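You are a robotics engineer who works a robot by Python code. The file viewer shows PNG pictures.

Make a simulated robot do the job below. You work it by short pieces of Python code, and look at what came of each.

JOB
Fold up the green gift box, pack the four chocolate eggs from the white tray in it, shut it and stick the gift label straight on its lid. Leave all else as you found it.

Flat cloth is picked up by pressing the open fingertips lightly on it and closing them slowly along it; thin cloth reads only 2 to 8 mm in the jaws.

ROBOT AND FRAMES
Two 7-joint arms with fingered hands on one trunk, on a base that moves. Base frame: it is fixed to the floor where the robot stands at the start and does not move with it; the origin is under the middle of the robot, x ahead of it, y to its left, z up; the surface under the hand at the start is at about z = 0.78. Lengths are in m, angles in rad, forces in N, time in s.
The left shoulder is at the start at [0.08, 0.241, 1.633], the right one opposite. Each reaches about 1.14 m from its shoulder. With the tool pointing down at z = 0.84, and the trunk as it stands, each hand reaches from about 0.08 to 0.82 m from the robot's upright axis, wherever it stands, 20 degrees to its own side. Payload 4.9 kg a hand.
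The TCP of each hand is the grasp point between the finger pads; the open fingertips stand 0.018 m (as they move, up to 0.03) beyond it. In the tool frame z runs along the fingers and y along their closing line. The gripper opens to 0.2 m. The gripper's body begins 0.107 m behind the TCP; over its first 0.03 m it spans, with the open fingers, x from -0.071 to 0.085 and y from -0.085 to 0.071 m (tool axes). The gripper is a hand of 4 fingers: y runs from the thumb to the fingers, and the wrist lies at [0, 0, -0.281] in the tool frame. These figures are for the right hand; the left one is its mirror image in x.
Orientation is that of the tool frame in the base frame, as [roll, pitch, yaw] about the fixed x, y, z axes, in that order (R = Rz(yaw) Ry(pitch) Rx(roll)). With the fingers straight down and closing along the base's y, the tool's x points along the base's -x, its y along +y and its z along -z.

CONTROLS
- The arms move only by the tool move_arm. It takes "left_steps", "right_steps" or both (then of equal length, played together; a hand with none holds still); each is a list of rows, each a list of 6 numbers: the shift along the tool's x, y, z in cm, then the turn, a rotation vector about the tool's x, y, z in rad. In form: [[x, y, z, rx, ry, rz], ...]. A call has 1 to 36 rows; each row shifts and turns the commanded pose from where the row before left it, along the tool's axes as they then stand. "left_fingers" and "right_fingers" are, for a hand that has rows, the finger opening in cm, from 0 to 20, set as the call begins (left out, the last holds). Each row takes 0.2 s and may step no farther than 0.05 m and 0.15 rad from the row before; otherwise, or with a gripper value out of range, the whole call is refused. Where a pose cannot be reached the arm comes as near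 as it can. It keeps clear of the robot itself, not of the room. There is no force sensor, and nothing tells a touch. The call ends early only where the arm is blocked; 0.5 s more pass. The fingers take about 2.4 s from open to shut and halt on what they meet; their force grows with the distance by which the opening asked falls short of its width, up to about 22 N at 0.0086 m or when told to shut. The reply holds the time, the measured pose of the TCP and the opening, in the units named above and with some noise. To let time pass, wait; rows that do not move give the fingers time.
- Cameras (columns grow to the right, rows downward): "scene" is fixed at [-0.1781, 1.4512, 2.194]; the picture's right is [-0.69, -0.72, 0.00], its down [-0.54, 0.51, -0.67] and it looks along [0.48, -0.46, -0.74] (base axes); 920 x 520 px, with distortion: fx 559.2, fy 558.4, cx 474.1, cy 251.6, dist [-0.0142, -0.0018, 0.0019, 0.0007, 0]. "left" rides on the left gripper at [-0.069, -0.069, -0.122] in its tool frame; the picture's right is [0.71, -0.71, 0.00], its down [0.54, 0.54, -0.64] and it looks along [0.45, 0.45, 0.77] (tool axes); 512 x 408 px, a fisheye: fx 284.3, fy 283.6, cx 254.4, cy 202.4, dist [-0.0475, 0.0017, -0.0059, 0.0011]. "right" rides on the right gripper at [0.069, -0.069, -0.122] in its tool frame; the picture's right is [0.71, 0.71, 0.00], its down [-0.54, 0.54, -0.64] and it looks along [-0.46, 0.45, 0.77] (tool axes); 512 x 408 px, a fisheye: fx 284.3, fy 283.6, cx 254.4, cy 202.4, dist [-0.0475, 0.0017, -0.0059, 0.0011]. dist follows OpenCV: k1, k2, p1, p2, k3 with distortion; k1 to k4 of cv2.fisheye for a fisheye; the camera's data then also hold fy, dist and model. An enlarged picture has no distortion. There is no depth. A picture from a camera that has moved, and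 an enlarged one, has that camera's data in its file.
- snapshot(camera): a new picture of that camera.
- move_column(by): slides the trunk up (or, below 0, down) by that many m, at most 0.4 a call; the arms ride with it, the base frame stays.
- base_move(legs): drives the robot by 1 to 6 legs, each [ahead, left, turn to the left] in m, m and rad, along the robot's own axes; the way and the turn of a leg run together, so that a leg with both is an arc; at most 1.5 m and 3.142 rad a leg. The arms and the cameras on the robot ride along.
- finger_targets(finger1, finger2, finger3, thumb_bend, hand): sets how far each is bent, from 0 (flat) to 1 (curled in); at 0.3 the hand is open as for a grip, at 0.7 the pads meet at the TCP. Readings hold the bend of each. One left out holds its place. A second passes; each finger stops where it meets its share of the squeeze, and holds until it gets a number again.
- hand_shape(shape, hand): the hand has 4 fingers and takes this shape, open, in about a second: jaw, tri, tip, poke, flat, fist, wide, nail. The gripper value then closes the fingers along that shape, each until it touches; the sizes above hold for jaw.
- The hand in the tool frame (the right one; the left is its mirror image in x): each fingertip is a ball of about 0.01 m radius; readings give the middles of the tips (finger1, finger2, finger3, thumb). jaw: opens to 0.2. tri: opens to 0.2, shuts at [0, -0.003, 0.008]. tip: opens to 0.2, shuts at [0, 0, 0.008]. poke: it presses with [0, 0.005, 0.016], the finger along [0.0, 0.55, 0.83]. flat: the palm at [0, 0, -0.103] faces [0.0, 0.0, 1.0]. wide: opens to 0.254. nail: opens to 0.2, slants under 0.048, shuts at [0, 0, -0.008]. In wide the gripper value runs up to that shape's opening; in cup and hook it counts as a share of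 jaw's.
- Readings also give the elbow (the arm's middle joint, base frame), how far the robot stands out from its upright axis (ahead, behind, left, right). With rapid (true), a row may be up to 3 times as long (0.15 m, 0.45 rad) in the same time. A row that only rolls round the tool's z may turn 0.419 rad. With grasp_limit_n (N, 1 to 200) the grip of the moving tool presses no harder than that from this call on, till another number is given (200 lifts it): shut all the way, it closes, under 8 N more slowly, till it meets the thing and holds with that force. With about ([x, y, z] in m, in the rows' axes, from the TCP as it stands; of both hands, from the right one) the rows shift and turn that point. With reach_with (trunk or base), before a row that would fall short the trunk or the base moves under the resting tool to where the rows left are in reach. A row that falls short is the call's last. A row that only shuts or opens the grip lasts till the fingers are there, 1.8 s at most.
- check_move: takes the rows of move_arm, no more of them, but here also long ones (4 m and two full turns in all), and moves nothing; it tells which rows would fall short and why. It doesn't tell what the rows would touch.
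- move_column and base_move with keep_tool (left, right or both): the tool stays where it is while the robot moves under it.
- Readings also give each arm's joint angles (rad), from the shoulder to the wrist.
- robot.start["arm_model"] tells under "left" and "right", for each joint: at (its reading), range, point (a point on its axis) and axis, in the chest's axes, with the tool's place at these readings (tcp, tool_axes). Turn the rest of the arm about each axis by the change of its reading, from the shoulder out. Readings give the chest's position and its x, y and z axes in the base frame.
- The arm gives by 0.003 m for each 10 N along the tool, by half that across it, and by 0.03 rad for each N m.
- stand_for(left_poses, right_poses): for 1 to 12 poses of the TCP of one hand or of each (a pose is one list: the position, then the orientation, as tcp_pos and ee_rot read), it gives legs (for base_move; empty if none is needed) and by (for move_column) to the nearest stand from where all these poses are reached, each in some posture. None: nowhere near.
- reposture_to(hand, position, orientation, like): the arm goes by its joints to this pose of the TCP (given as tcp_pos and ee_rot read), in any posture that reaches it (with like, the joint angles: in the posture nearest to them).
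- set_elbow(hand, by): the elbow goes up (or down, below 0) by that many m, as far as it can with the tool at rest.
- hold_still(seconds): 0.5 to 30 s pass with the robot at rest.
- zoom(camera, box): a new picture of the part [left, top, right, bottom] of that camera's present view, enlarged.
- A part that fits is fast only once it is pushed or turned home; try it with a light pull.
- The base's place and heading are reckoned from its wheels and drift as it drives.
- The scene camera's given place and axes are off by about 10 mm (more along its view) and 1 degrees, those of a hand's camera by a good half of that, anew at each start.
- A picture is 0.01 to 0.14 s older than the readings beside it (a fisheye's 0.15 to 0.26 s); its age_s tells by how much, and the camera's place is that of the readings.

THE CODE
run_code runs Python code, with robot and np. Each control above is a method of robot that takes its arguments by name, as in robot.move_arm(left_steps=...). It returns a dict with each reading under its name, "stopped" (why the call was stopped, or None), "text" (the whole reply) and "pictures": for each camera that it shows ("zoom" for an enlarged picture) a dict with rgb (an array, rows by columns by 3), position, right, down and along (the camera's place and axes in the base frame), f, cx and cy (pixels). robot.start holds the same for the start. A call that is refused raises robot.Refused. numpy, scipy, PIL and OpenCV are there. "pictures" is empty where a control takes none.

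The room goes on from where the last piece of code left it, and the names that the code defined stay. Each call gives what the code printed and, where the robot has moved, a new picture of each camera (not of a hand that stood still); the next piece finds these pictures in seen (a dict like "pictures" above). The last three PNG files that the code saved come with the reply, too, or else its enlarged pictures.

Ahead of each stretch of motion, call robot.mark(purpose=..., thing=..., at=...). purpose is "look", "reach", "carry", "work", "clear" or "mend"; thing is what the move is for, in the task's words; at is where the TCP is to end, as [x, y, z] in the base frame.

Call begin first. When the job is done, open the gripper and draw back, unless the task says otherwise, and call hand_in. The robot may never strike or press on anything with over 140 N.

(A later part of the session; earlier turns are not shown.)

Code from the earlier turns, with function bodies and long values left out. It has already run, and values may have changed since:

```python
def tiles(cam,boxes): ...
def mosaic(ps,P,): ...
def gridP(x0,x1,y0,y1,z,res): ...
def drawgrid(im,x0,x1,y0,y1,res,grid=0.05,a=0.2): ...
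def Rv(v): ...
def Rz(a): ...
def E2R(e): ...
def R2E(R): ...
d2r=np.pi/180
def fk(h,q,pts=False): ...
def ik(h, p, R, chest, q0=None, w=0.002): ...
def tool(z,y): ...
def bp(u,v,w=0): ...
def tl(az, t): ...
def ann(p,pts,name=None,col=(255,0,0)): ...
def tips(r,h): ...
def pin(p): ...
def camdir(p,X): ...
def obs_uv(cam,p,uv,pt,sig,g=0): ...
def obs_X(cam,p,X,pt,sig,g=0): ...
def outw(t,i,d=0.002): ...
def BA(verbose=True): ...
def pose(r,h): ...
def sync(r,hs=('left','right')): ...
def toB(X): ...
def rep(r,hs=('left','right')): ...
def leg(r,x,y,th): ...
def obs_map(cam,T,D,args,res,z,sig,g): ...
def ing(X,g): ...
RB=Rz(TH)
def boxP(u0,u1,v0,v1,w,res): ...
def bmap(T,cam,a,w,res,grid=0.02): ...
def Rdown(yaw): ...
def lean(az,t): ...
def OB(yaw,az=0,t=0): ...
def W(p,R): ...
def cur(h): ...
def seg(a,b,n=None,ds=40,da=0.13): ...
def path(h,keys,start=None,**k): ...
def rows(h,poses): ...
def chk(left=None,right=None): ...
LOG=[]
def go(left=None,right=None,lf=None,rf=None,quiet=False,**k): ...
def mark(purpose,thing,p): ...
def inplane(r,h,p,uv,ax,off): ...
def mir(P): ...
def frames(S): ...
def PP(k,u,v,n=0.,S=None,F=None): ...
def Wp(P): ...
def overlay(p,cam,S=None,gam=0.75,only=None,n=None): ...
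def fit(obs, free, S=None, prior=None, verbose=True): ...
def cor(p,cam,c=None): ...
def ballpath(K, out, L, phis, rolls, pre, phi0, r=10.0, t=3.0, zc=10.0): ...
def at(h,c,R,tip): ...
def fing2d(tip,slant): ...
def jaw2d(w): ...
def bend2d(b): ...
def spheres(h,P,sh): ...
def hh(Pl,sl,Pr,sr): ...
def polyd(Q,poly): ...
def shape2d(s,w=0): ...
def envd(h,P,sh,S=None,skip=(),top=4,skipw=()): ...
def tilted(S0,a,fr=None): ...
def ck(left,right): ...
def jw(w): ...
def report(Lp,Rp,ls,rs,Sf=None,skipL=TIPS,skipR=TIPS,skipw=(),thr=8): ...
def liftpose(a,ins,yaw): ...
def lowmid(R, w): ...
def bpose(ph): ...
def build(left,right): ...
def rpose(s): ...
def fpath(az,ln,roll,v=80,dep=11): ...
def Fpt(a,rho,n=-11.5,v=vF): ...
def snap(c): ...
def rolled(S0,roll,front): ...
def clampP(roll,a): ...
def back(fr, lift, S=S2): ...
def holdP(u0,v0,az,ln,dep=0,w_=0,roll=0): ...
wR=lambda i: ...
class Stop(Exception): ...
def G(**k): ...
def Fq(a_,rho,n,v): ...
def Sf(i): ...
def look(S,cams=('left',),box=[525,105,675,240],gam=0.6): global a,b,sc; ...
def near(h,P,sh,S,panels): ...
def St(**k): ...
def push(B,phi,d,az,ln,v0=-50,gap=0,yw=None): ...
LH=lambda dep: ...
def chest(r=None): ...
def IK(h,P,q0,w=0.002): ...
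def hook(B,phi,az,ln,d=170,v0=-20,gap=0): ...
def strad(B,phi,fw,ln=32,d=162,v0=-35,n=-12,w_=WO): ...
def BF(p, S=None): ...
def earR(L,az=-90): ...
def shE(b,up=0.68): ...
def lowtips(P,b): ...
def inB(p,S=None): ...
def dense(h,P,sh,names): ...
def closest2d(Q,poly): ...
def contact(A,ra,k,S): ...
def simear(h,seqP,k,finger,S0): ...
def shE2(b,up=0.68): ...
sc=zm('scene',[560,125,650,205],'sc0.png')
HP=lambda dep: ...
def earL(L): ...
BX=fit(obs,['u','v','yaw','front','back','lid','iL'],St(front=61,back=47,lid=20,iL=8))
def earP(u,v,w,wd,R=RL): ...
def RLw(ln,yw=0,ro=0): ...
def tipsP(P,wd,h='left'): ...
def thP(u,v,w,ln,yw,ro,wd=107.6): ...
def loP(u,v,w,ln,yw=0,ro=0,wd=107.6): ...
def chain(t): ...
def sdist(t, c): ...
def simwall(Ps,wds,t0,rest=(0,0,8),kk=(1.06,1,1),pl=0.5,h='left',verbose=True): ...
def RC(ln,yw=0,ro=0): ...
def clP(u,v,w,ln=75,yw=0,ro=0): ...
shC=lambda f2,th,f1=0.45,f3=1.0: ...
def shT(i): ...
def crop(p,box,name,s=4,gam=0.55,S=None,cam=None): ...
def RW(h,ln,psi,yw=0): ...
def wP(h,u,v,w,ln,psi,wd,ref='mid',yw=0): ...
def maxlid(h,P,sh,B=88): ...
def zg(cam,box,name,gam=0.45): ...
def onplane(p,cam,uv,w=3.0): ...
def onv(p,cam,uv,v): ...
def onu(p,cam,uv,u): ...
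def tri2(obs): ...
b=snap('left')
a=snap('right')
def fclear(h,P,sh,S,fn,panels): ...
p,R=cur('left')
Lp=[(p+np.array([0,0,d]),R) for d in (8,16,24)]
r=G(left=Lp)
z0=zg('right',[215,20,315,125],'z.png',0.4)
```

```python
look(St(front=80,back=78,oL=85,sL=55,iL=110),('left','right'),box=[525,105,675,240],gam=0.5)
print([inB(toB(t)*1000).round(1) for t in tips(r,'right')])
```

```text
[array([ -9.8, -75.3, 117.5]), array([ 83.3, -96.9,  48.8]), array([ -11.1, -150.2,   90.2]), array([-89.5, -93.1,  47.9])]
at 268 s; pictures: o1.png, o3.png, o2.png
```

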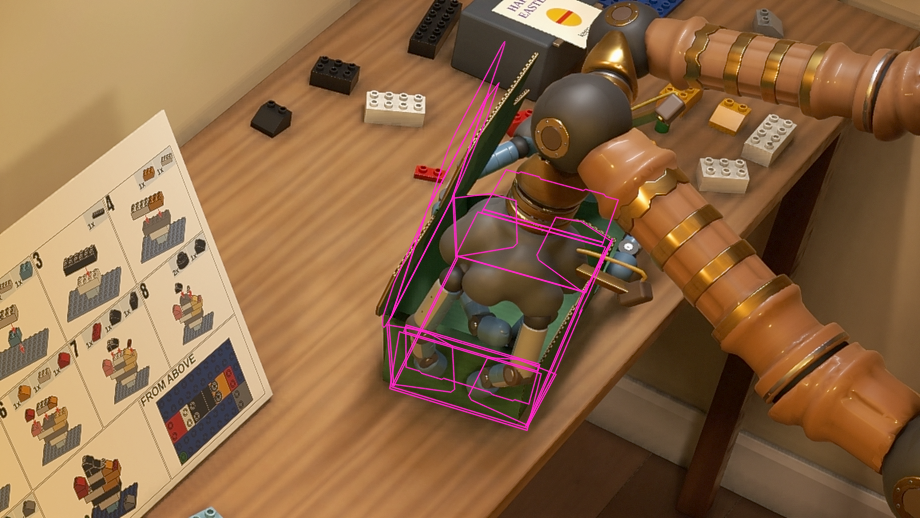

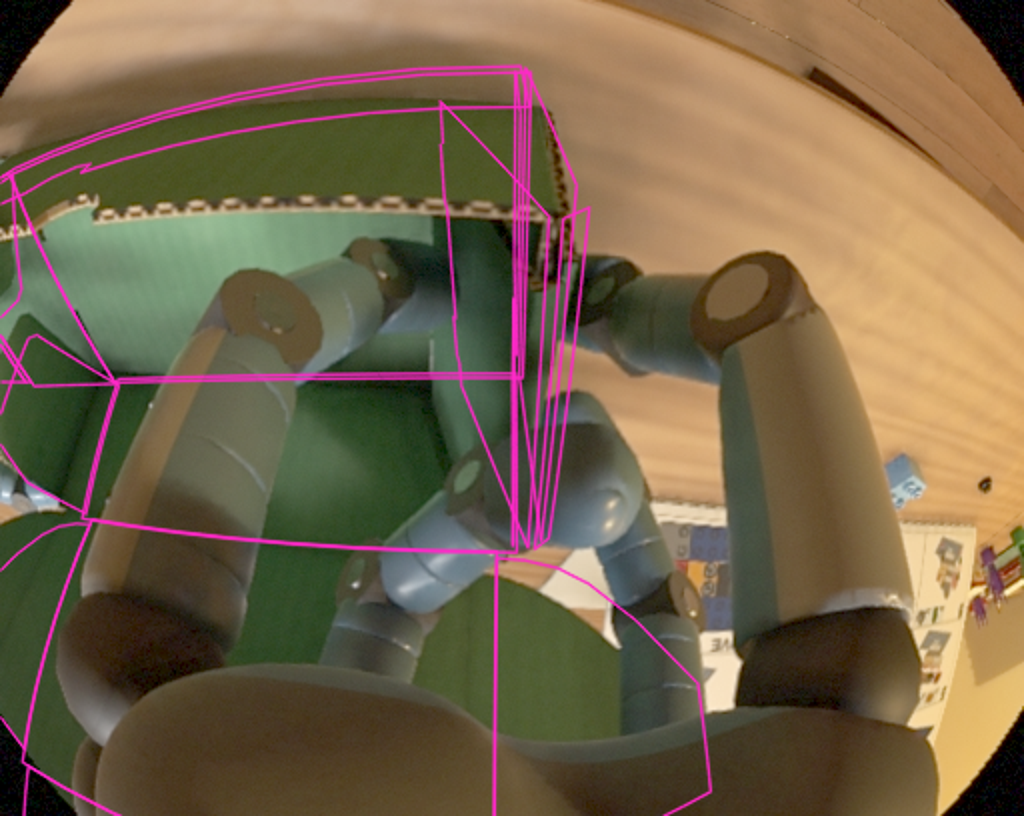

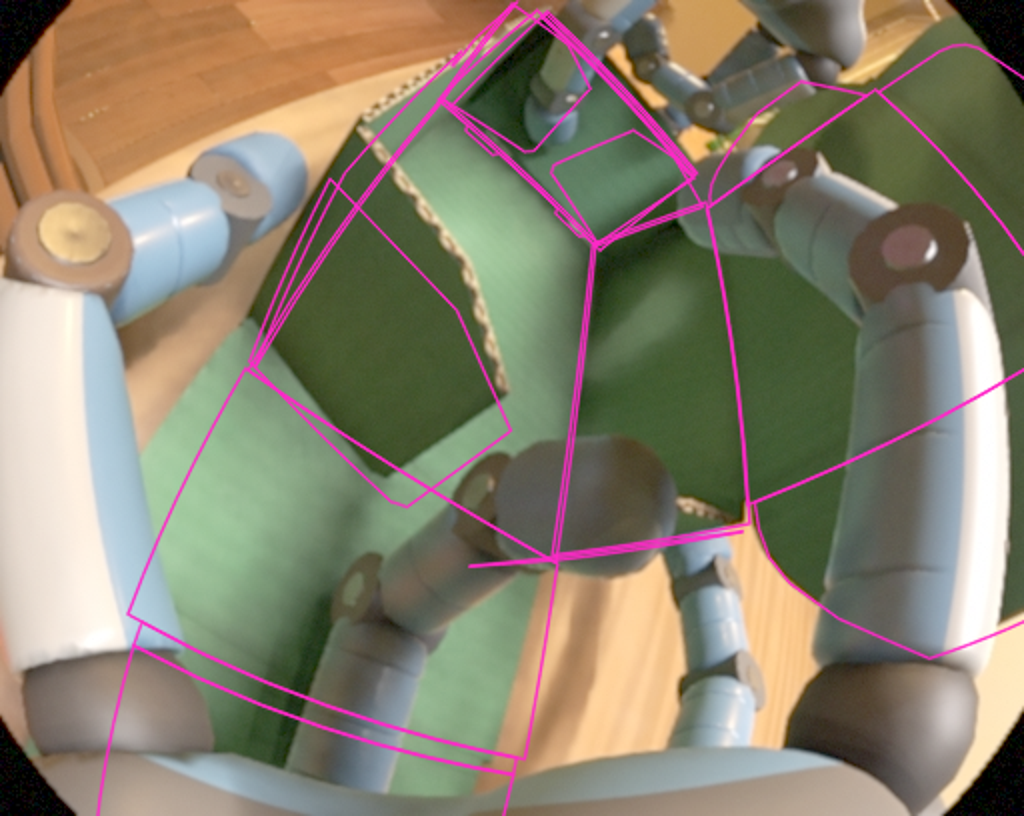

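```python
obs=[('right',a,(250/2,319/2),'base',(-67.5,-108,0)),('right',a,(363/2,125/2),'front',(-143.5,-105,0)),('right',a,(745/2,520/2),'back',(144.5,-105,0)),('right',a,(388/2,477/2),'eFR',(-74,-167,0)),('right',a,(507/2,393/2),'eFR',(-126,-167,0)),
('left',b,(546/2,106/2),'oL',(-67.5,108,0)),('left',b,(571/2,252/2),'oL',(-67.5,186.5,0)),('left',b,(555/2,216/2),'front',(-143.5,105,0)),('scene',sc,(537,52),'tuck',(345,-83,0)),('scene',sc,(386,380),'oL',(67.5,108,-1.5)),('scene',sc,(523,423),'oL',(-67.5,108,-1.5)),
('right',z0,(163,260),'iL',(-45,271,-2)),('right',z0,(212,319),'iL',(-25,271,-2)),('right',z0,(324,455),'iL',(25,271,-2)),('right',z0,(362,502),'iL',(45,271,-2)),('right',a,(515/2,720/2),'oR',(67.5,-170,0))]
S1=fit(obs[:-1],['u','v','yaw','w','roll','pitch','oL','iL','front','back','lid','eFR'],St(front=80,back=78,oL=85,sL=55,iL=110,w=5))
look(S1,('left','right'),box=[525,105,675,240],gam=0.5)
```

```text
{'u': -43.6, 'v': 11.8, 'yaw': 5.3, 'w': 6.5, 'roll': 0.7, 'pitch': 2.7, 'oL': 90.8, 'iL': 98.0, 'front': 81.9, 'back': 80.4, 'lid': 25.9, 'eFR': 69.6} res [3.3 1.4 1.6 1.3 2.  3.3 2.2 2.1 2.3 1.3 2.6 2.4 1.4 0.4 1.3]
at 268 s; pictures: o1.png, o3.png, o2.png
```

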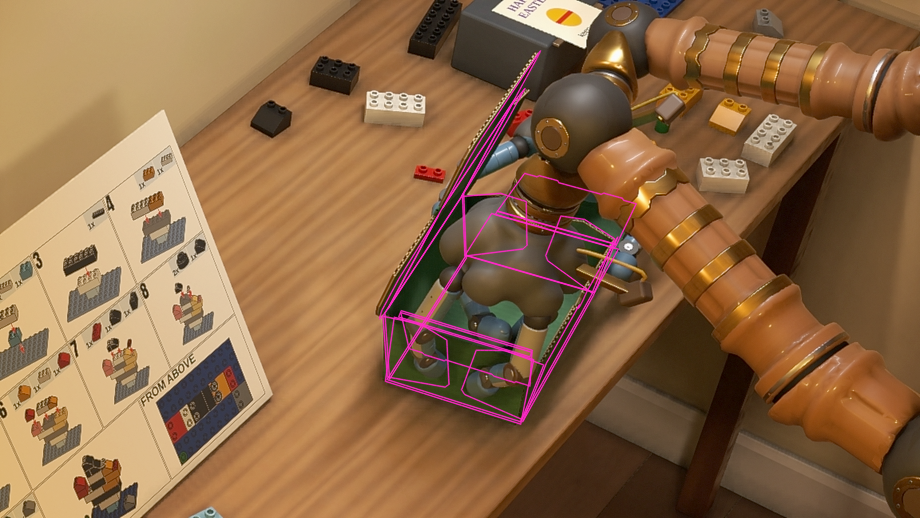

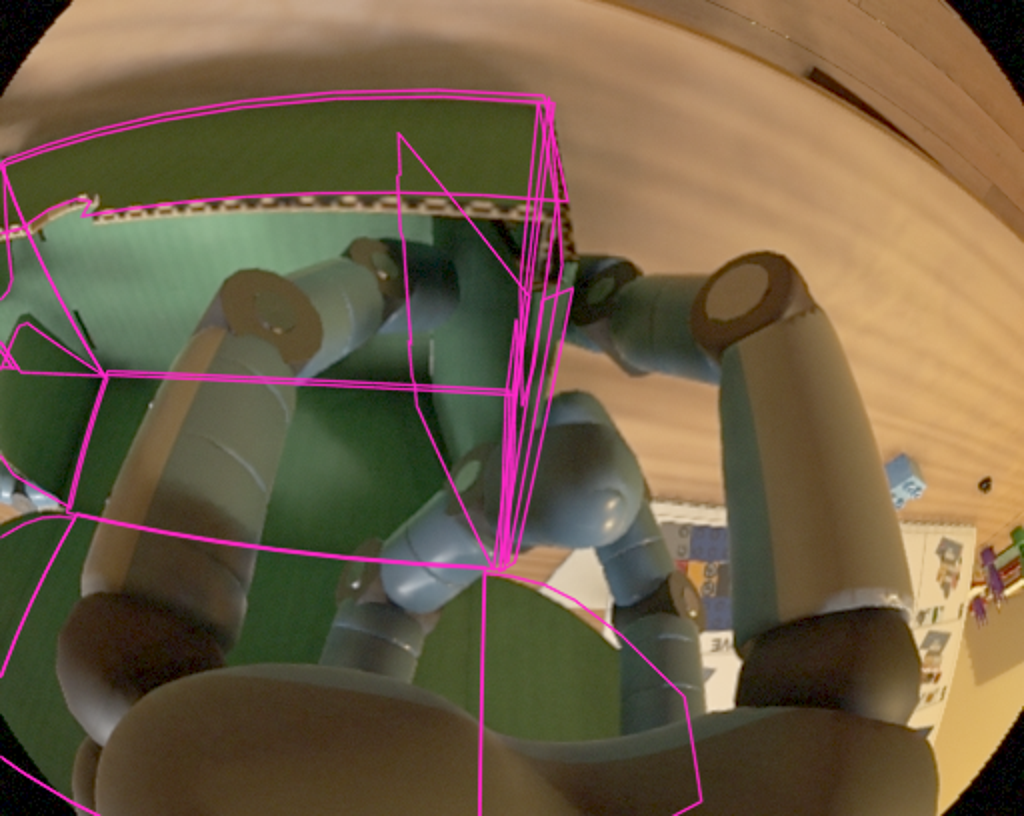

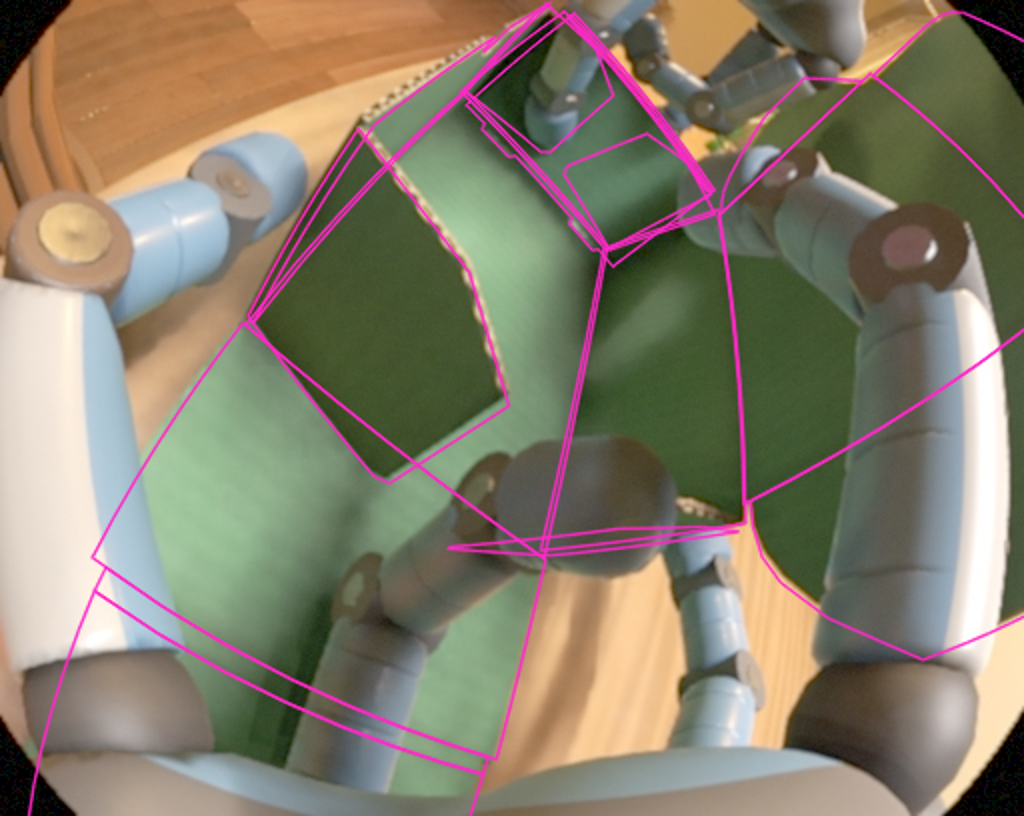

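```python
BX.update({k:S1[k] for k in ('u','v','yaw')}); BX.update(front=90,back=90,lid=22,oL=90,sL=60,iL=118,w=0,roll=0,pitch=0)
def act(r,h): p,R=pose(r,h); return toB(p)*1000,RB.T@R
pa=act(r,'left'); print(inB(pa[0]),[inB(toB(t)*1000).round(1) for t in tips(r,'left')],[inB(toB(t)*1000).round(1) for t in tips(r,'right')], pa[1][:,2]@Rz(BX['yaw']*d2r), pa[1][:,0]@Rz(BX['yaw']*d2r))
shP=[bend2d(0.64),bend2d(1.0),bend2d(0.67),bend2d(0.67)]
for u in (-6,0,6,12):
    print(u,[(psi,near('left',wP('left',u,104,40,0,psi,20),shP,BX,['front'])[0],maxlid('left',wP('left',u,104,40,0,psi,20),shP,90)) for psi in (10,14,18,22,26)])
P=clP(0,-88,67); print(envd('right',P,shC(0.41,0.41),BX,(),5),IK('right',P,r['right_joint angles'])[:2])
```

```text
[-1.3951486  98.84250874 63.6       ] [array([-21.4,  77.7,  48. ]), array([-29.9, 114.8, 116.8]), array([ 18.9, 120.8,  59.9]), array([-21.7, 118.2,  51.1])] [array([ -3.4, -77.7, 117.5]), array([ 91. , -93. ,  48.8]), array([   0.4, -152.5,   90.2]), array([ -81.7, -100.8,   47.9])] [ 0.17984974  0.01136124 -0.98362848] [0.64511889 0.75351121 0.12665888]
-6 [(10, -2.0, np.float64(12.0)), (14, -6.8, np.float64(17.0)), (18, -11.4, np.float64(22.0)), (22, -13.5, np.float64(26.0)), (26, -13.5, np.float64(30.0))]
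0 [(10, 2.7, np.float64(9.0)), (14, -1.8, np.float64(14.0)), (18, -5.6, np.float64(19.0)), (22, -8.2, np.float64(24.0)), (26, -10.5, np.float64(28.0))]
6 [(10, 8.1, np.float64(6.0)), (14, 3.9, np.float64(11.0)), (18, 0.4, np.float64(16.0)), (22, -2.2, np.float64(21.0)), (26, -6.0, np.float64(25.0))]
12 [(10, 13.7, np.float64(3.0)), (14, 9.7, np.float64(8.0)), (18, 6.4, np.float64(13.0)), (22, 3.0, np.float64(18.0)), (26, -2.7, np.float64(23.0))]
[(0.8, 'f2dT', 'back'), (0.9, 'thdT', 'front'), (4.6, 'f3m', 'eBR'), (4.9, 'thd', 'eFR'), (6.7, 'f2d', 'lid')] (array([ 0.81,  0.13, -0.71,  1.29,  1.35, -1.76, -0.24]), np.float64(0.0))
at 268 s; pictures: none, as the robot has not moved
```

```python
p,R=cur('left'); Lp=[(p+np.array([0,0,-d]),R) for d in (4,8,9,9)]
p,R=cur('right'); Rp=[(p+Rz(BX['yaw']*d2r)@np.array([0,d*0.15,d]),R) for d in (2,8,14,19)]
mark('mend','front and back walls of the gift box',Rp[-1][0])
r=G(left=Lp,right=Rp)
r=robot.finger_targets(finger2=0.45,thumb_bend=0.46,hand='right'); rep(r)
print([inB(toB(t)*1000).round(1) for t in tips(r,'left')],[inB(toB(t)*1000).round(1) for t in tips(r,'right')])
look(St(sL=55,iL=108,lid=12),('left','right'),box=[525,105,675,240],gam=0.5)
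```

```text
t 269.6 stopped None base [0.1674, -0.1552, 0.238] chest z 1.4732
  left tcpB [-54.4 110.3  54.9] err [ 0.4 -0.9 -2. ] [-1. -5.  2.] w 0.0253 fingers [0.61, 1.0, 0.62, 0.62]
    tipsB [[-68.7, 86.2, 36.5], [-85.4, 123.8, 107.6], [-36.2, 134.1, 51.2], [-75.1, 126.5, 44.3]] q [-0.333, -0.129, 0.023, 2.011, -0.079, -1.717, -0.337]
  right tcpB [-38.6 -90.3  69.2] err [-0.5 -0.6 -0.9] [ 1. -3.  1.] w 0.0927 fingers [0.45, 0.37, 1.0, 0.43]
    tipsB [[-42.8, -63.7, 136.4], [52.6, -70.4, 67.7], [-32.2, -137.9, 109.1], [-118.6, -93.9, 66.8]] q [0.822, 0.112, -0.705, 1.312, 1.337, -1.775, -0.244]
t 270.9 stopped None base [0.1674, -0.1553, 0.238] chest z 1.4732
  left tcpB [-54.5 110.3  54.5] err [ 0.3 -1.  -2.4] [ 1. -7.  3.] w 0.027 fingers [0.59, 1.0, 0.62, 0.62]
    tipsB [[-77.2, 86.5, 36.7], [-86.5, 122.1, 108.6], [-36.4, 134.0, 50.9], [-76.9, 128.2, 42.2]] q [-0.333, -0.131, 0.023, 2.011, -0.079, -1.714, -0.333]
  right tcpB [-38.4 -89.9  69.2] err [-0.3 -0.3 -0.9] [ 5. -1.  1.] w 0.0876 fingers [0.45, 0.42, 1.0, 0.45]
    tipsB [[-42.5, -63.6, 136.5], [37.1, -69.7, 68.0], [-32.0, -137.7, 108.9], [-112.0, -91.6, 67.3]] q [0.822, 0.112, -0.705, 1.312, 1.337, -1.775, -0.243]
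[array([-26.5,  77.5,  36.7]), array([-32.5, 113.8, 108.6]), array([ 18.6, 121.1,  50.9]), array([-22.4, 119. ,  42.2])] [array([ -5.9, -75.1, 136.5]), array([ 72.7, -88.6,  68. ]), array([  -2.3, -149.9,  108.9]), array([-77.7, -96.6,  67.3])]
at 271 s; pictures: scene, right, left, o1.png, o3.png, o2.png
```

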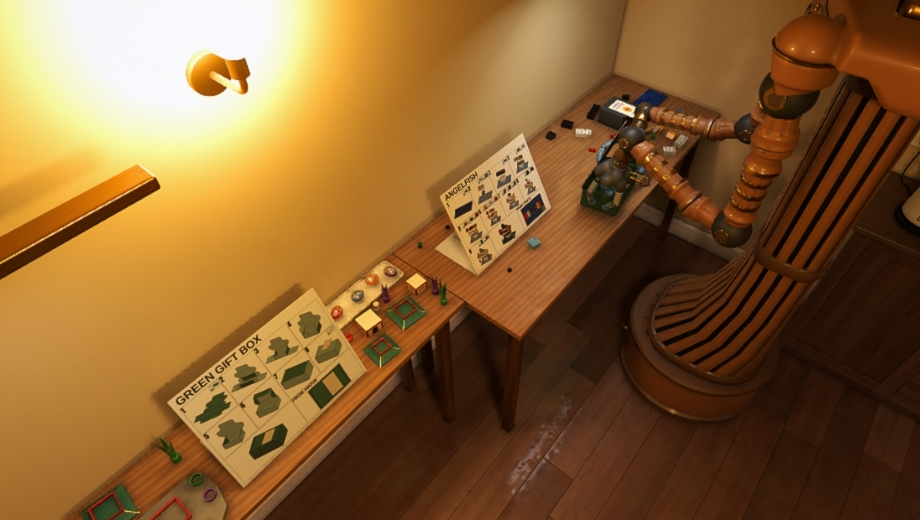

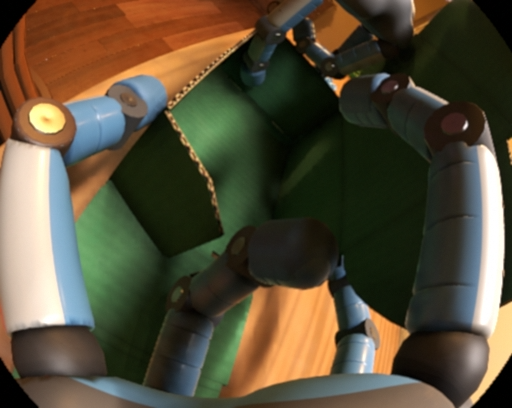

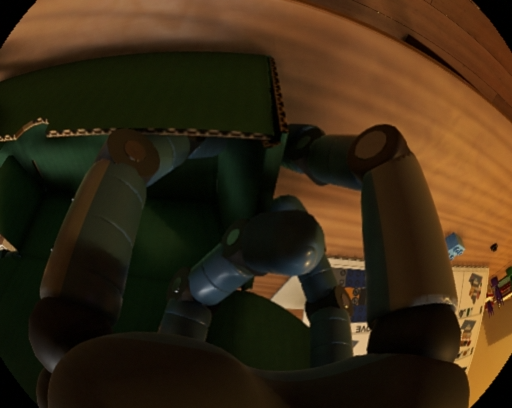

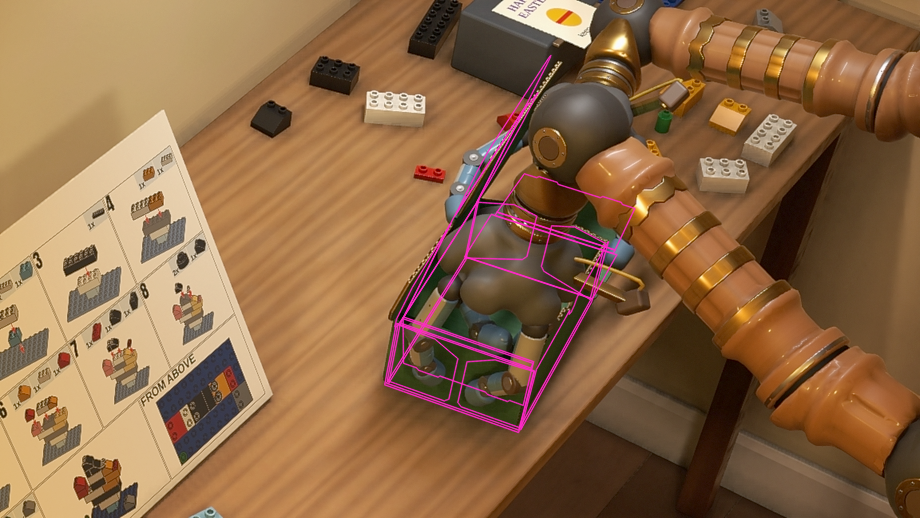

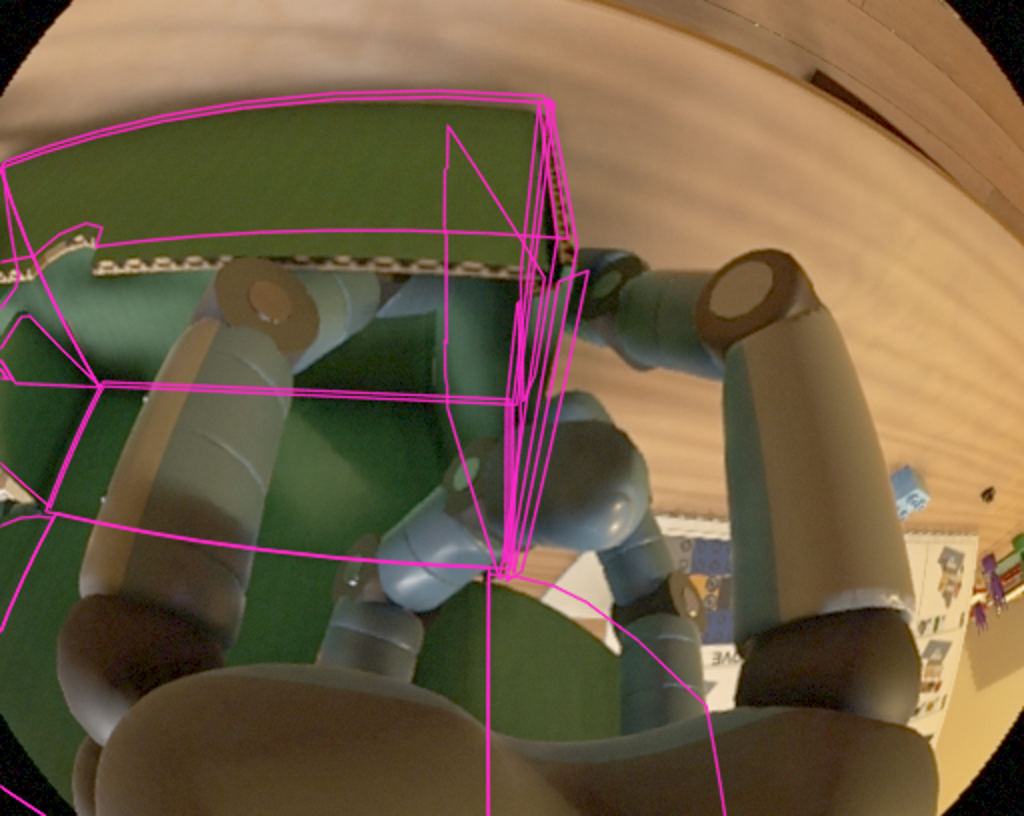

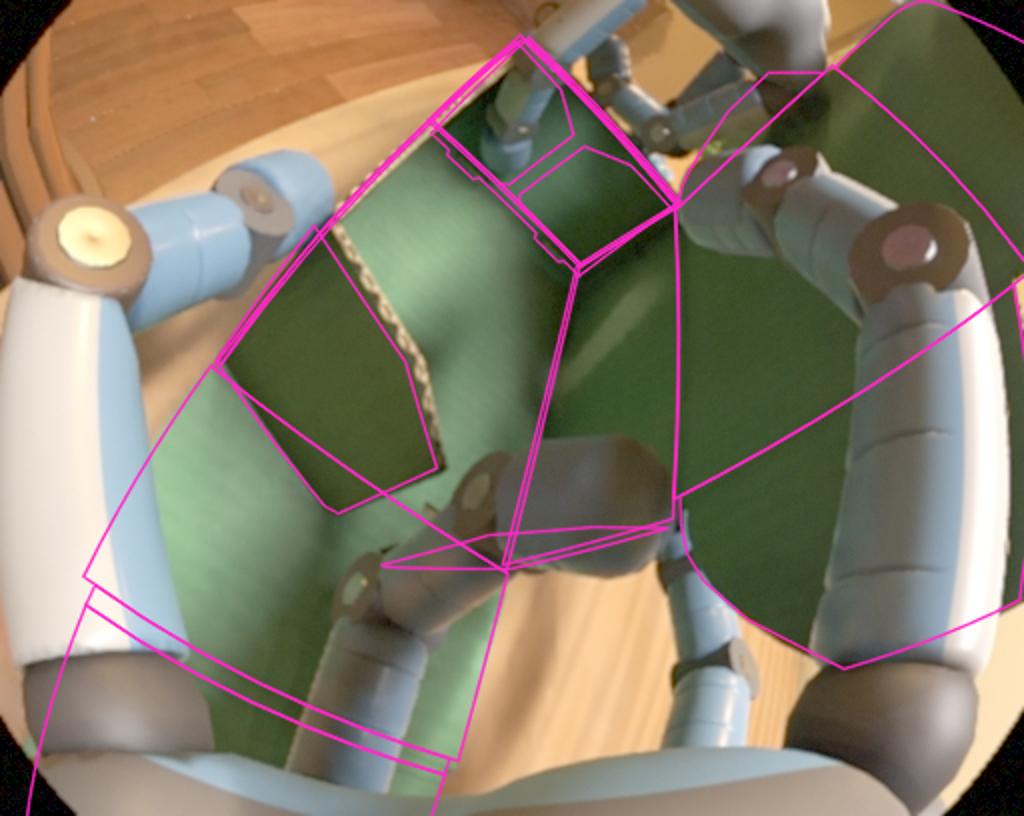

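```python
z0=zg('right',[225,40,345,160],'z.png',0.35)
z3=zg('scene',[578,178,628,218],'y.png',0.5)
z2=zg('left',[200,200,330,330],'x.png',0.35)
```

```text
at 271 s; pictures: z.png, y.png, x.png
```

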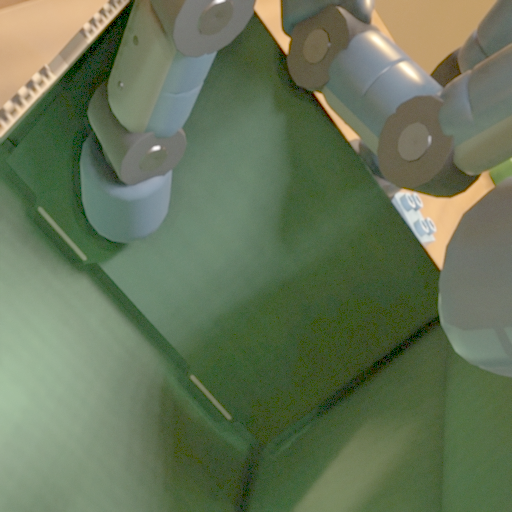

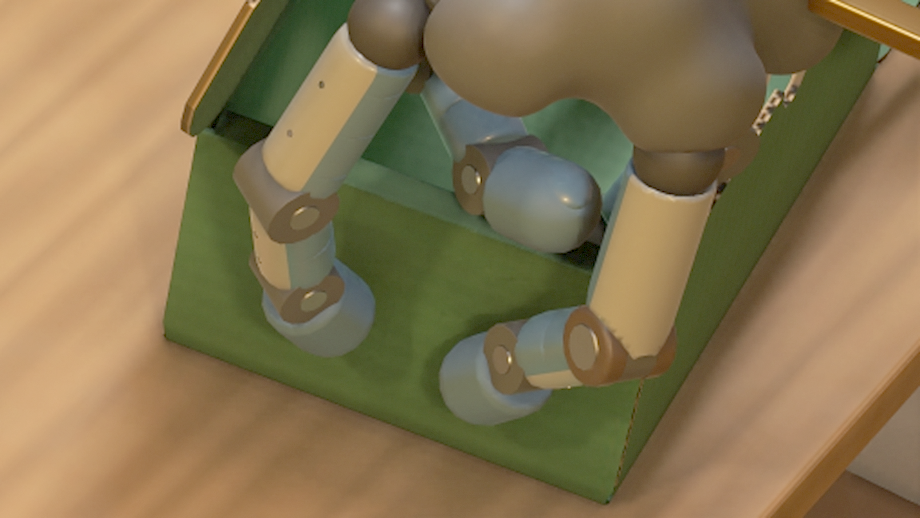

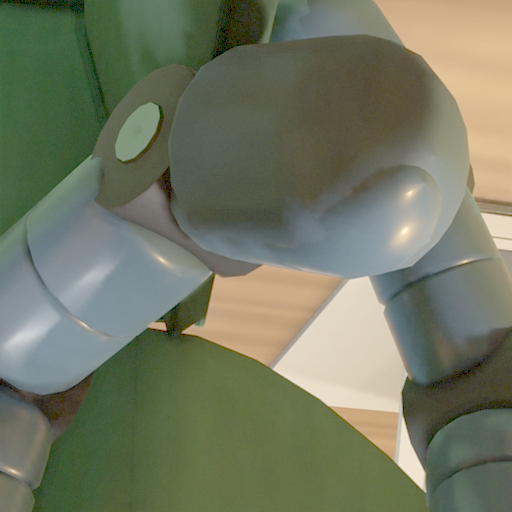

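```python
mark('work','tabs of the left wall',cur('left')[0]-np.array([0,0,15.]))
r=robot.finger_targets(finger1=0.70,finger3=0.67,thumb_bend=0.67,hand='left')
p,R=cur('left'); Lp=[(p+np.array([0,0,-d]),R) for d in (5,9,12,15)]
r=G(left=Lp)
print([inB(toB(t)*1000).round(1) for t in tips(r,'left')],np.array(r['left_fingertips'])*1000); print([k for k in r if k not in LOG[-2]])
z0=zg('right',[215,40,335,160],'z.png',0.35)
z1=zg('right',[245,95,305,155],'x.png',0.35)
z2=zg('left',[220,120,290,190],'y.png',0.4)
```

```text
t 273.3 stopped None base [0.1674, -0.1553, 0.238] chest z 1.4732
  left tcpB [-52.1 111.5  47.1] err [2.8 0.3 5.2] [ 0. -7.  2.] w 0.0186 fingers [0.64, 1.0, 0.67, 0.67]
    tipsB [[-55.3, 90.6, 33.4], [-84.6, 126.6, 105.5], [-40.9, 126.5, 41.0], [-66.3, 122.4, 36.7]] q [-0.332, -0.131, 0.024, 1.991, -0.077, -1.696, -0.337]
[array([-4.4, 79.5, 33.4]), array([-30.2, 118.1, 105.5]), array([ 13.3, 113.9,  41. ]), array([-12.4, 112.2,  36.7])] [[-20.6   7.9  12.3]
 [  1.  -27.4 -62.8]
 [ 17.7  -0.6   8.4]
 [ -0.7 -19.1   8. ]]
[]
at 273 s; pictures: scene, right, left, z.png, x.png, y.png
```

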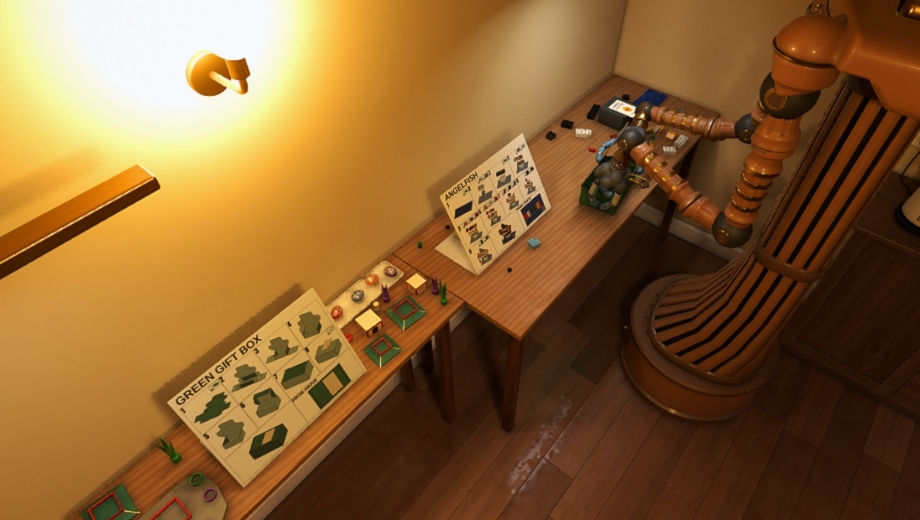

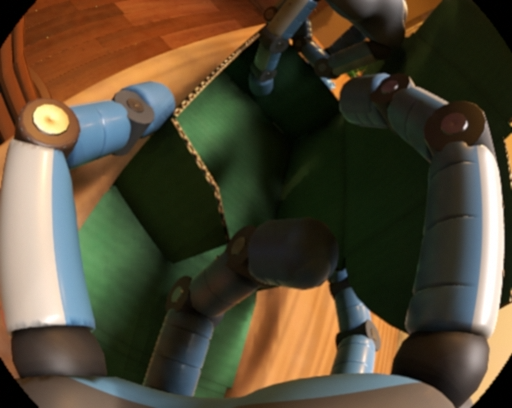

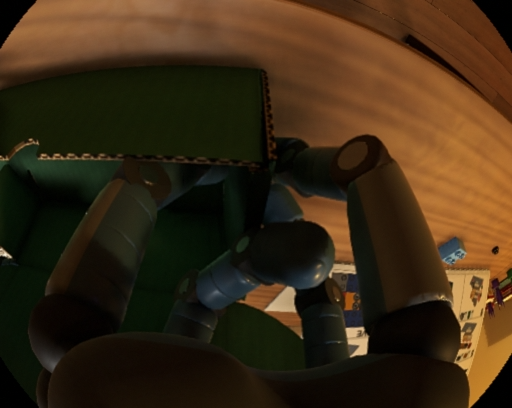

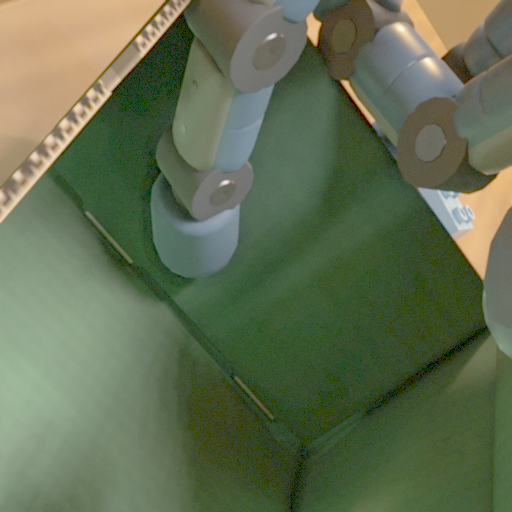

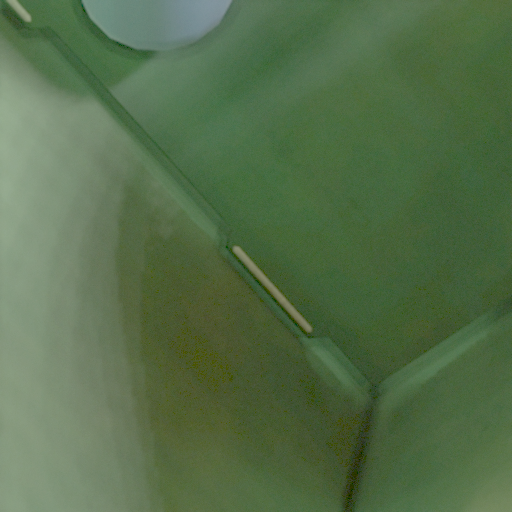

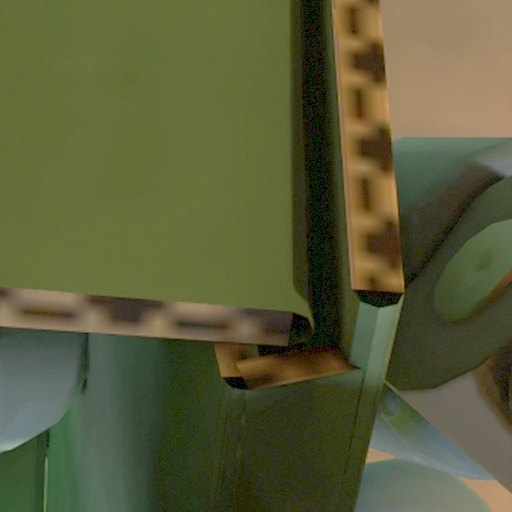

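```python
p,R=cur('left'); Lp=[(p+np.array([0,0,d]),R) for d in (5,9)]
r=G(left=Lp)
print([inB(toB(t)*1000).round(1) for t in tips(r,'left')],np.array(r['left_fingertips'])*1000)
r=robot.finger_targets(finger1=0.73,hand='left'); rep(r,('left',))
print([inB(toB(t)*1000).round(1) for t in tips(r,'left')],np.array(r['left_fingertips'])*1000); print([k for k in r if k not in LOG[-2]])
z0=zg('right',[215,40,335,160],'z.png',0.35)
z1=zg('right',[245,95,305,155],'x.png',0.35)
z2=zg('left',[220,120,290,190],'y.png',0.4)
```

```text
t 274.2 stopped None base [0.1674, -0.1552, 0.238] chest z 1.4727
  left tcpB [-53.9 111.   50.4] err [ 0.9 -0.2 -0.5] [-3. -9.  2.] w 0.0179 fingers [0.65, 1.0, 0.67, 0.67]
    tipsB [[-54.0, 90.2, 37.2], [-85.1, 124.5, 104.8], [-42.9, 124.9, 44.9], [-66.5, 121.0, 40.2]] q [-0.33, -0.133, 0.026, 2.005, -0.073, -1.705, -0.34]
[array([-3.1, 79. , 37.2]), array([-30.9, 116.1, 104.8]), array([ 11.2, 112.6,  44.9]), array([-12.7, 110.9,  40.2])] [[-18.6  10.4  12.4]
 [ -0.1 -25.7 -58.8]
 [ 16.9   0.    7.8]
 [ -0.4 -17.2   8. ]]
t 275.2 stopped None base [0.1674, -0.1552, 0.238] chest z 1.4729
  left tcpB [-53.6 112.4  51.5] err [1.2 1.1 0.6] [-0. -0.  3.] w 0.0105 fingers [0.68, 1.0, 0.67, 0.68]
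    tipsB [[-54.0, 98.7, 41.2], [-83.6, 124.8, 104.6], [-42.6, 126.4, 46.4], [-63.7, 121.1, 39.9]] q [-0.33, -0.133, 0.026, 2.004, -0.073, -1.71, -0.342]
[array([-2.3, 87.5, 41.2]), array([-29.3, 116.2, 104.6]), array([ 11.6, 114. ,  46.4]), array([ -9.9, 110.7,  39.9])] [[-12.6   6.4   9.7]
 [ -0.6 -24.7 -57.1]
 [ 17.    0.    7.3]
 [ -0.1 -14.6   9.9]]
[]
at 275 s; pictures: scene, left, z.png, x.png, y.png
```

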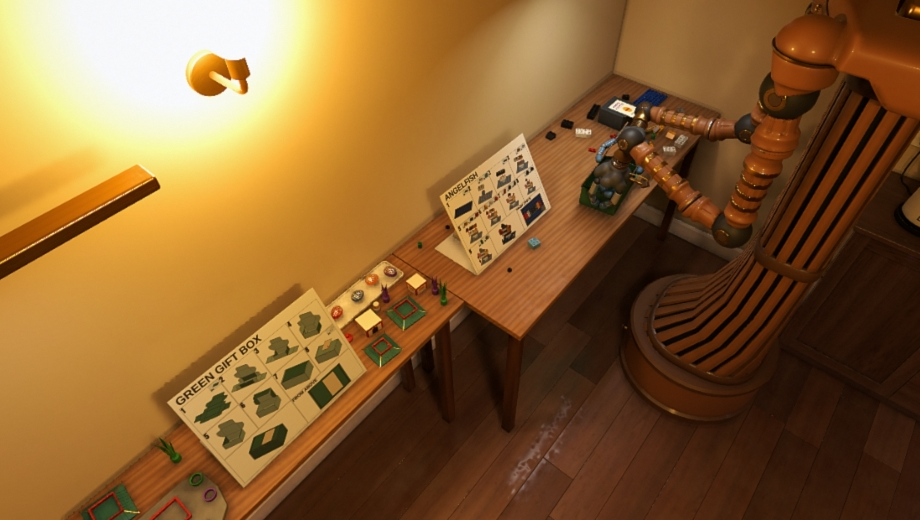

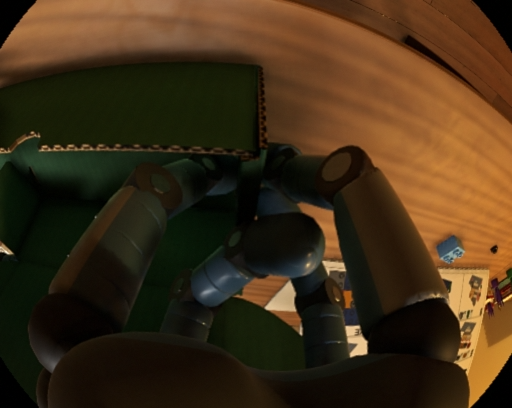

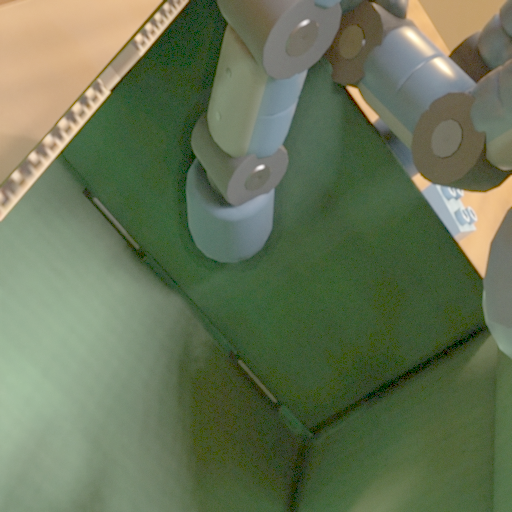

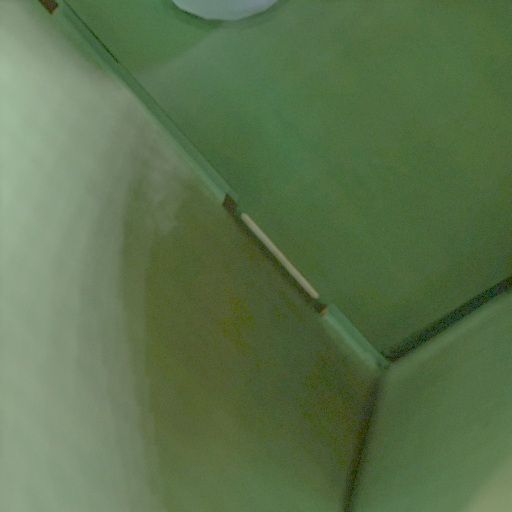

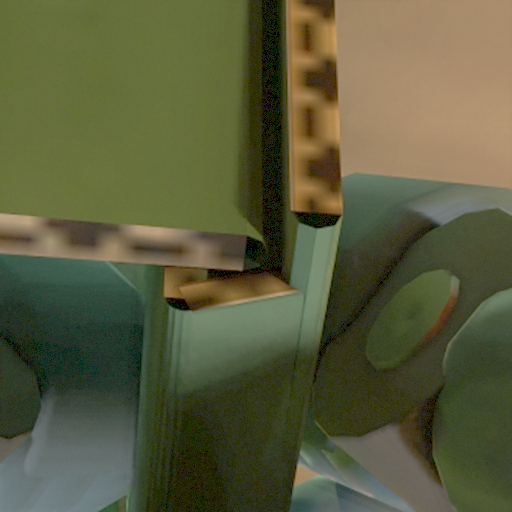

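```python
p,R=cur('left'); Lp=[(p+np.array([0,0,-d]),R) for d in (4,8,11,13)]
r=G(left=Lp)
print([inB(toB(t)*1000).round(1) for t in tips(r,'left')],np.array(r['left_fingertips'])*1000); print([k for k in r if k not in LOG[-2]])
z0=zg('right',[215,40,335,160],'z.png',0.35)
z1=zg('right',[245,95,305,155],'x.png',0.35)
z2=zg('left',[220,130,290,200],'y.png',0.4)
```

```text
t 276.3 stopped None base [0.1675, -0.1553, 0.238] chest z 1.4731
  left tcpB [-50.7 109.8  47.7] err [ 4.1 -1.5  9.8] [-5. -2.  1.] w 0.0121 fingers [0.69, 1.0, 0.67, 0.66]
    tipsB [[-52.5, 99.1, 38.1], [-83.4, 125.8, 107.8], [-40.6, 125.2, 40.7], [-66.2, 122.3, 37.9]] q [-0.328, -0.124, 0.026, 1.983, -0.068, -1.696, -0.342]
[array([-0.8, 87.8, 38.1]), array([-29.1, 117.2, 107.8]), array([ 13.5, 112.7,  40.7]), array([-12.3, 112.2,  37.9])] [[-10.8   3.6   8.9]
 [  1.4 -27.9 -64.5]
 [ 17.5  -1.8   9. ]
 [  0.1 -21.    7.2]]
[]
at 276 s; pictures: scene, left, z.png, x.png, y.png
```

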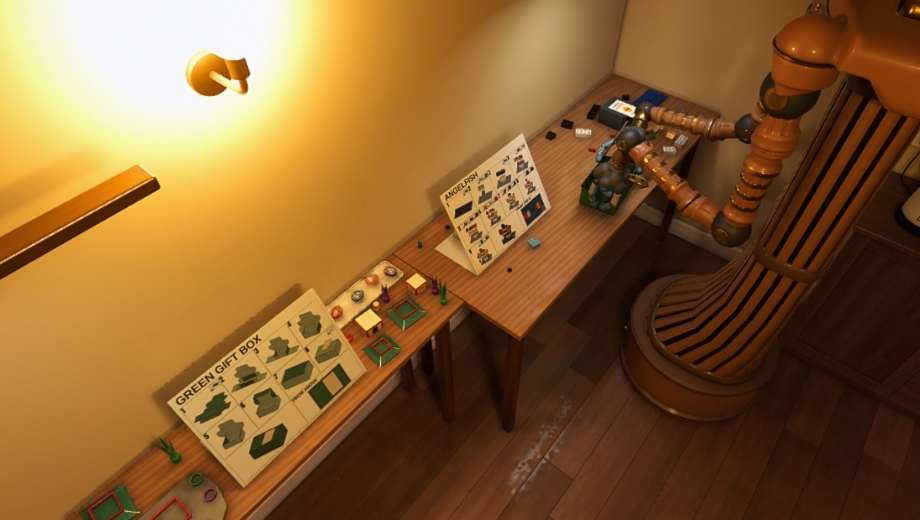

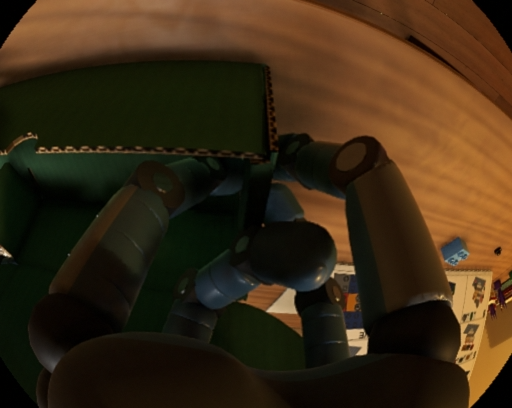

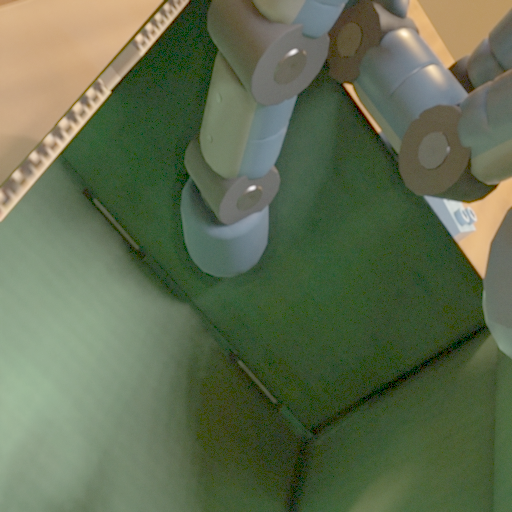

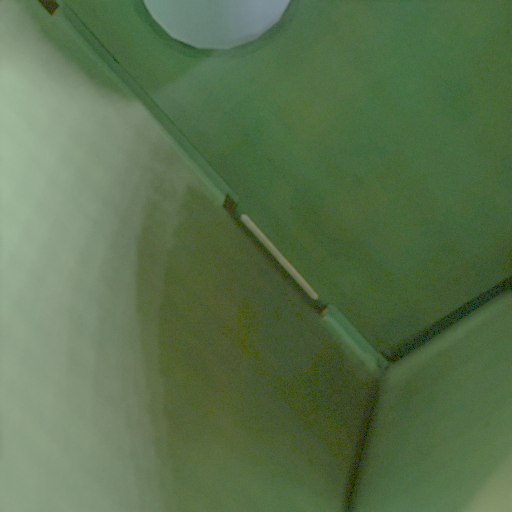

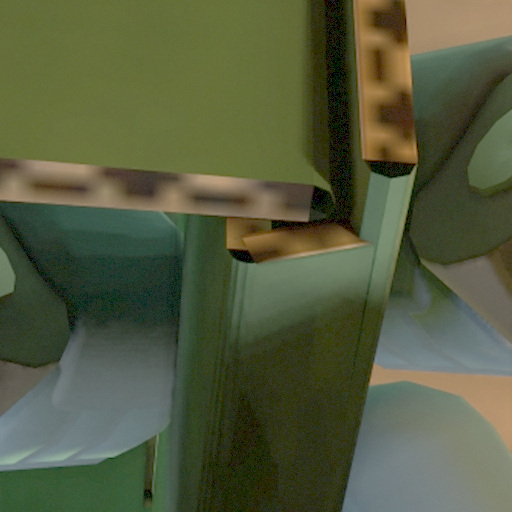

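```python
p,R=cur('left'); Rb=Rz(BX['yaw']*d2r); Lp=[(p+Rb@np.array([0,v_,d]),R) for v_,d in ((0,6),(0.5,12),(1.5,16))]
r=G(left=Lp)
print([inB(toB(t)*1000).round(1) for t in tips(r,'left')],np.array(r['left_fingertips'])*1000)
z0=zg('right',[245,95,305,155],'z.png',0.35)
r=robot.finger_targets(finger1=0.78,finger3=0.69,thumb_bend=0.70,hand='left'); rep(r,('left',))
print([inB(toB(t)*1000).round(1) for t in tips(r,'left')],np.array(r['left_fingertips'])*1000); print([k for k in r if k not in LOG[-2]])
z1=zg('right',[245,95,305,155],'x.png',0.35)
z2=zg('left',[220,120,290,190],'y.png',0.4)
```

```text
t 277.4 stopped None base [0.1673, -0.1553, 0.238] chest z 1.4734
  left tcpB [-55.  112.1  51. ] err [-0.  -0.6 -2.9] [-4. -0. -2.] w 0.0106 fingers [0.67, 1.0, 0.67, 0.7]
    tipsB [[-55.6, 96.4, 40.4], [-86.7, 126.4, 104.7], [-43.8, 126.1, 45.0], [-65.8, 121.2, 43.1]] q [-0.326, -0.133, 0.028, 2.005, -0.072, -1.71, -0.347]
[array([-4.1, 85.4, 40.4]), array([-32.3, 118.1, 104.7]), array([ 10.4, 113.8,  45. ]), array([-12. , 111.1,  43.1])] [[-14.3   7.4  10. ]
 [ -0.3 -27.  -58. ]
 [ 17.    0.    8.2]
 [  0.2 -15.    6.1]]
t 278.2 stopped None base [0.1674, -0.1553, 0.238] chest z 1.4735
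  left tcpB [-55.  113.3  51.1] err [-0.1  0.5 -2.8] [-0. -0. -1.] w 0.0089 fingers [0.67, 1.0, 0.69, 0.7]
    tipsB [[-53.8, 97.2, 41.0], [-85.3, 126.0, 105.9], [-45.6, 123.7, 44.0], [-62.9, 119.2, 42.0]] q [-0.328, -0.133, 0.026, 2.004, -0.075, -1.712, -0.347]
[array([-2.2, 86. , 41. ]), array([-30.9, 117.6, 105.9]), array([  8.4, 111.6,  44. ]), array([ -9.2, 108.8,  42. ])] [[-13.5   9.2   9.7]
 [ -0.4 -24.9 -58.8]
 [ 13.    0.6   8.9]
 [ -0.8 -10.9   7.8]]
[]
at 278 s; pictures: scene, left, z.png, x.png, y.png
```

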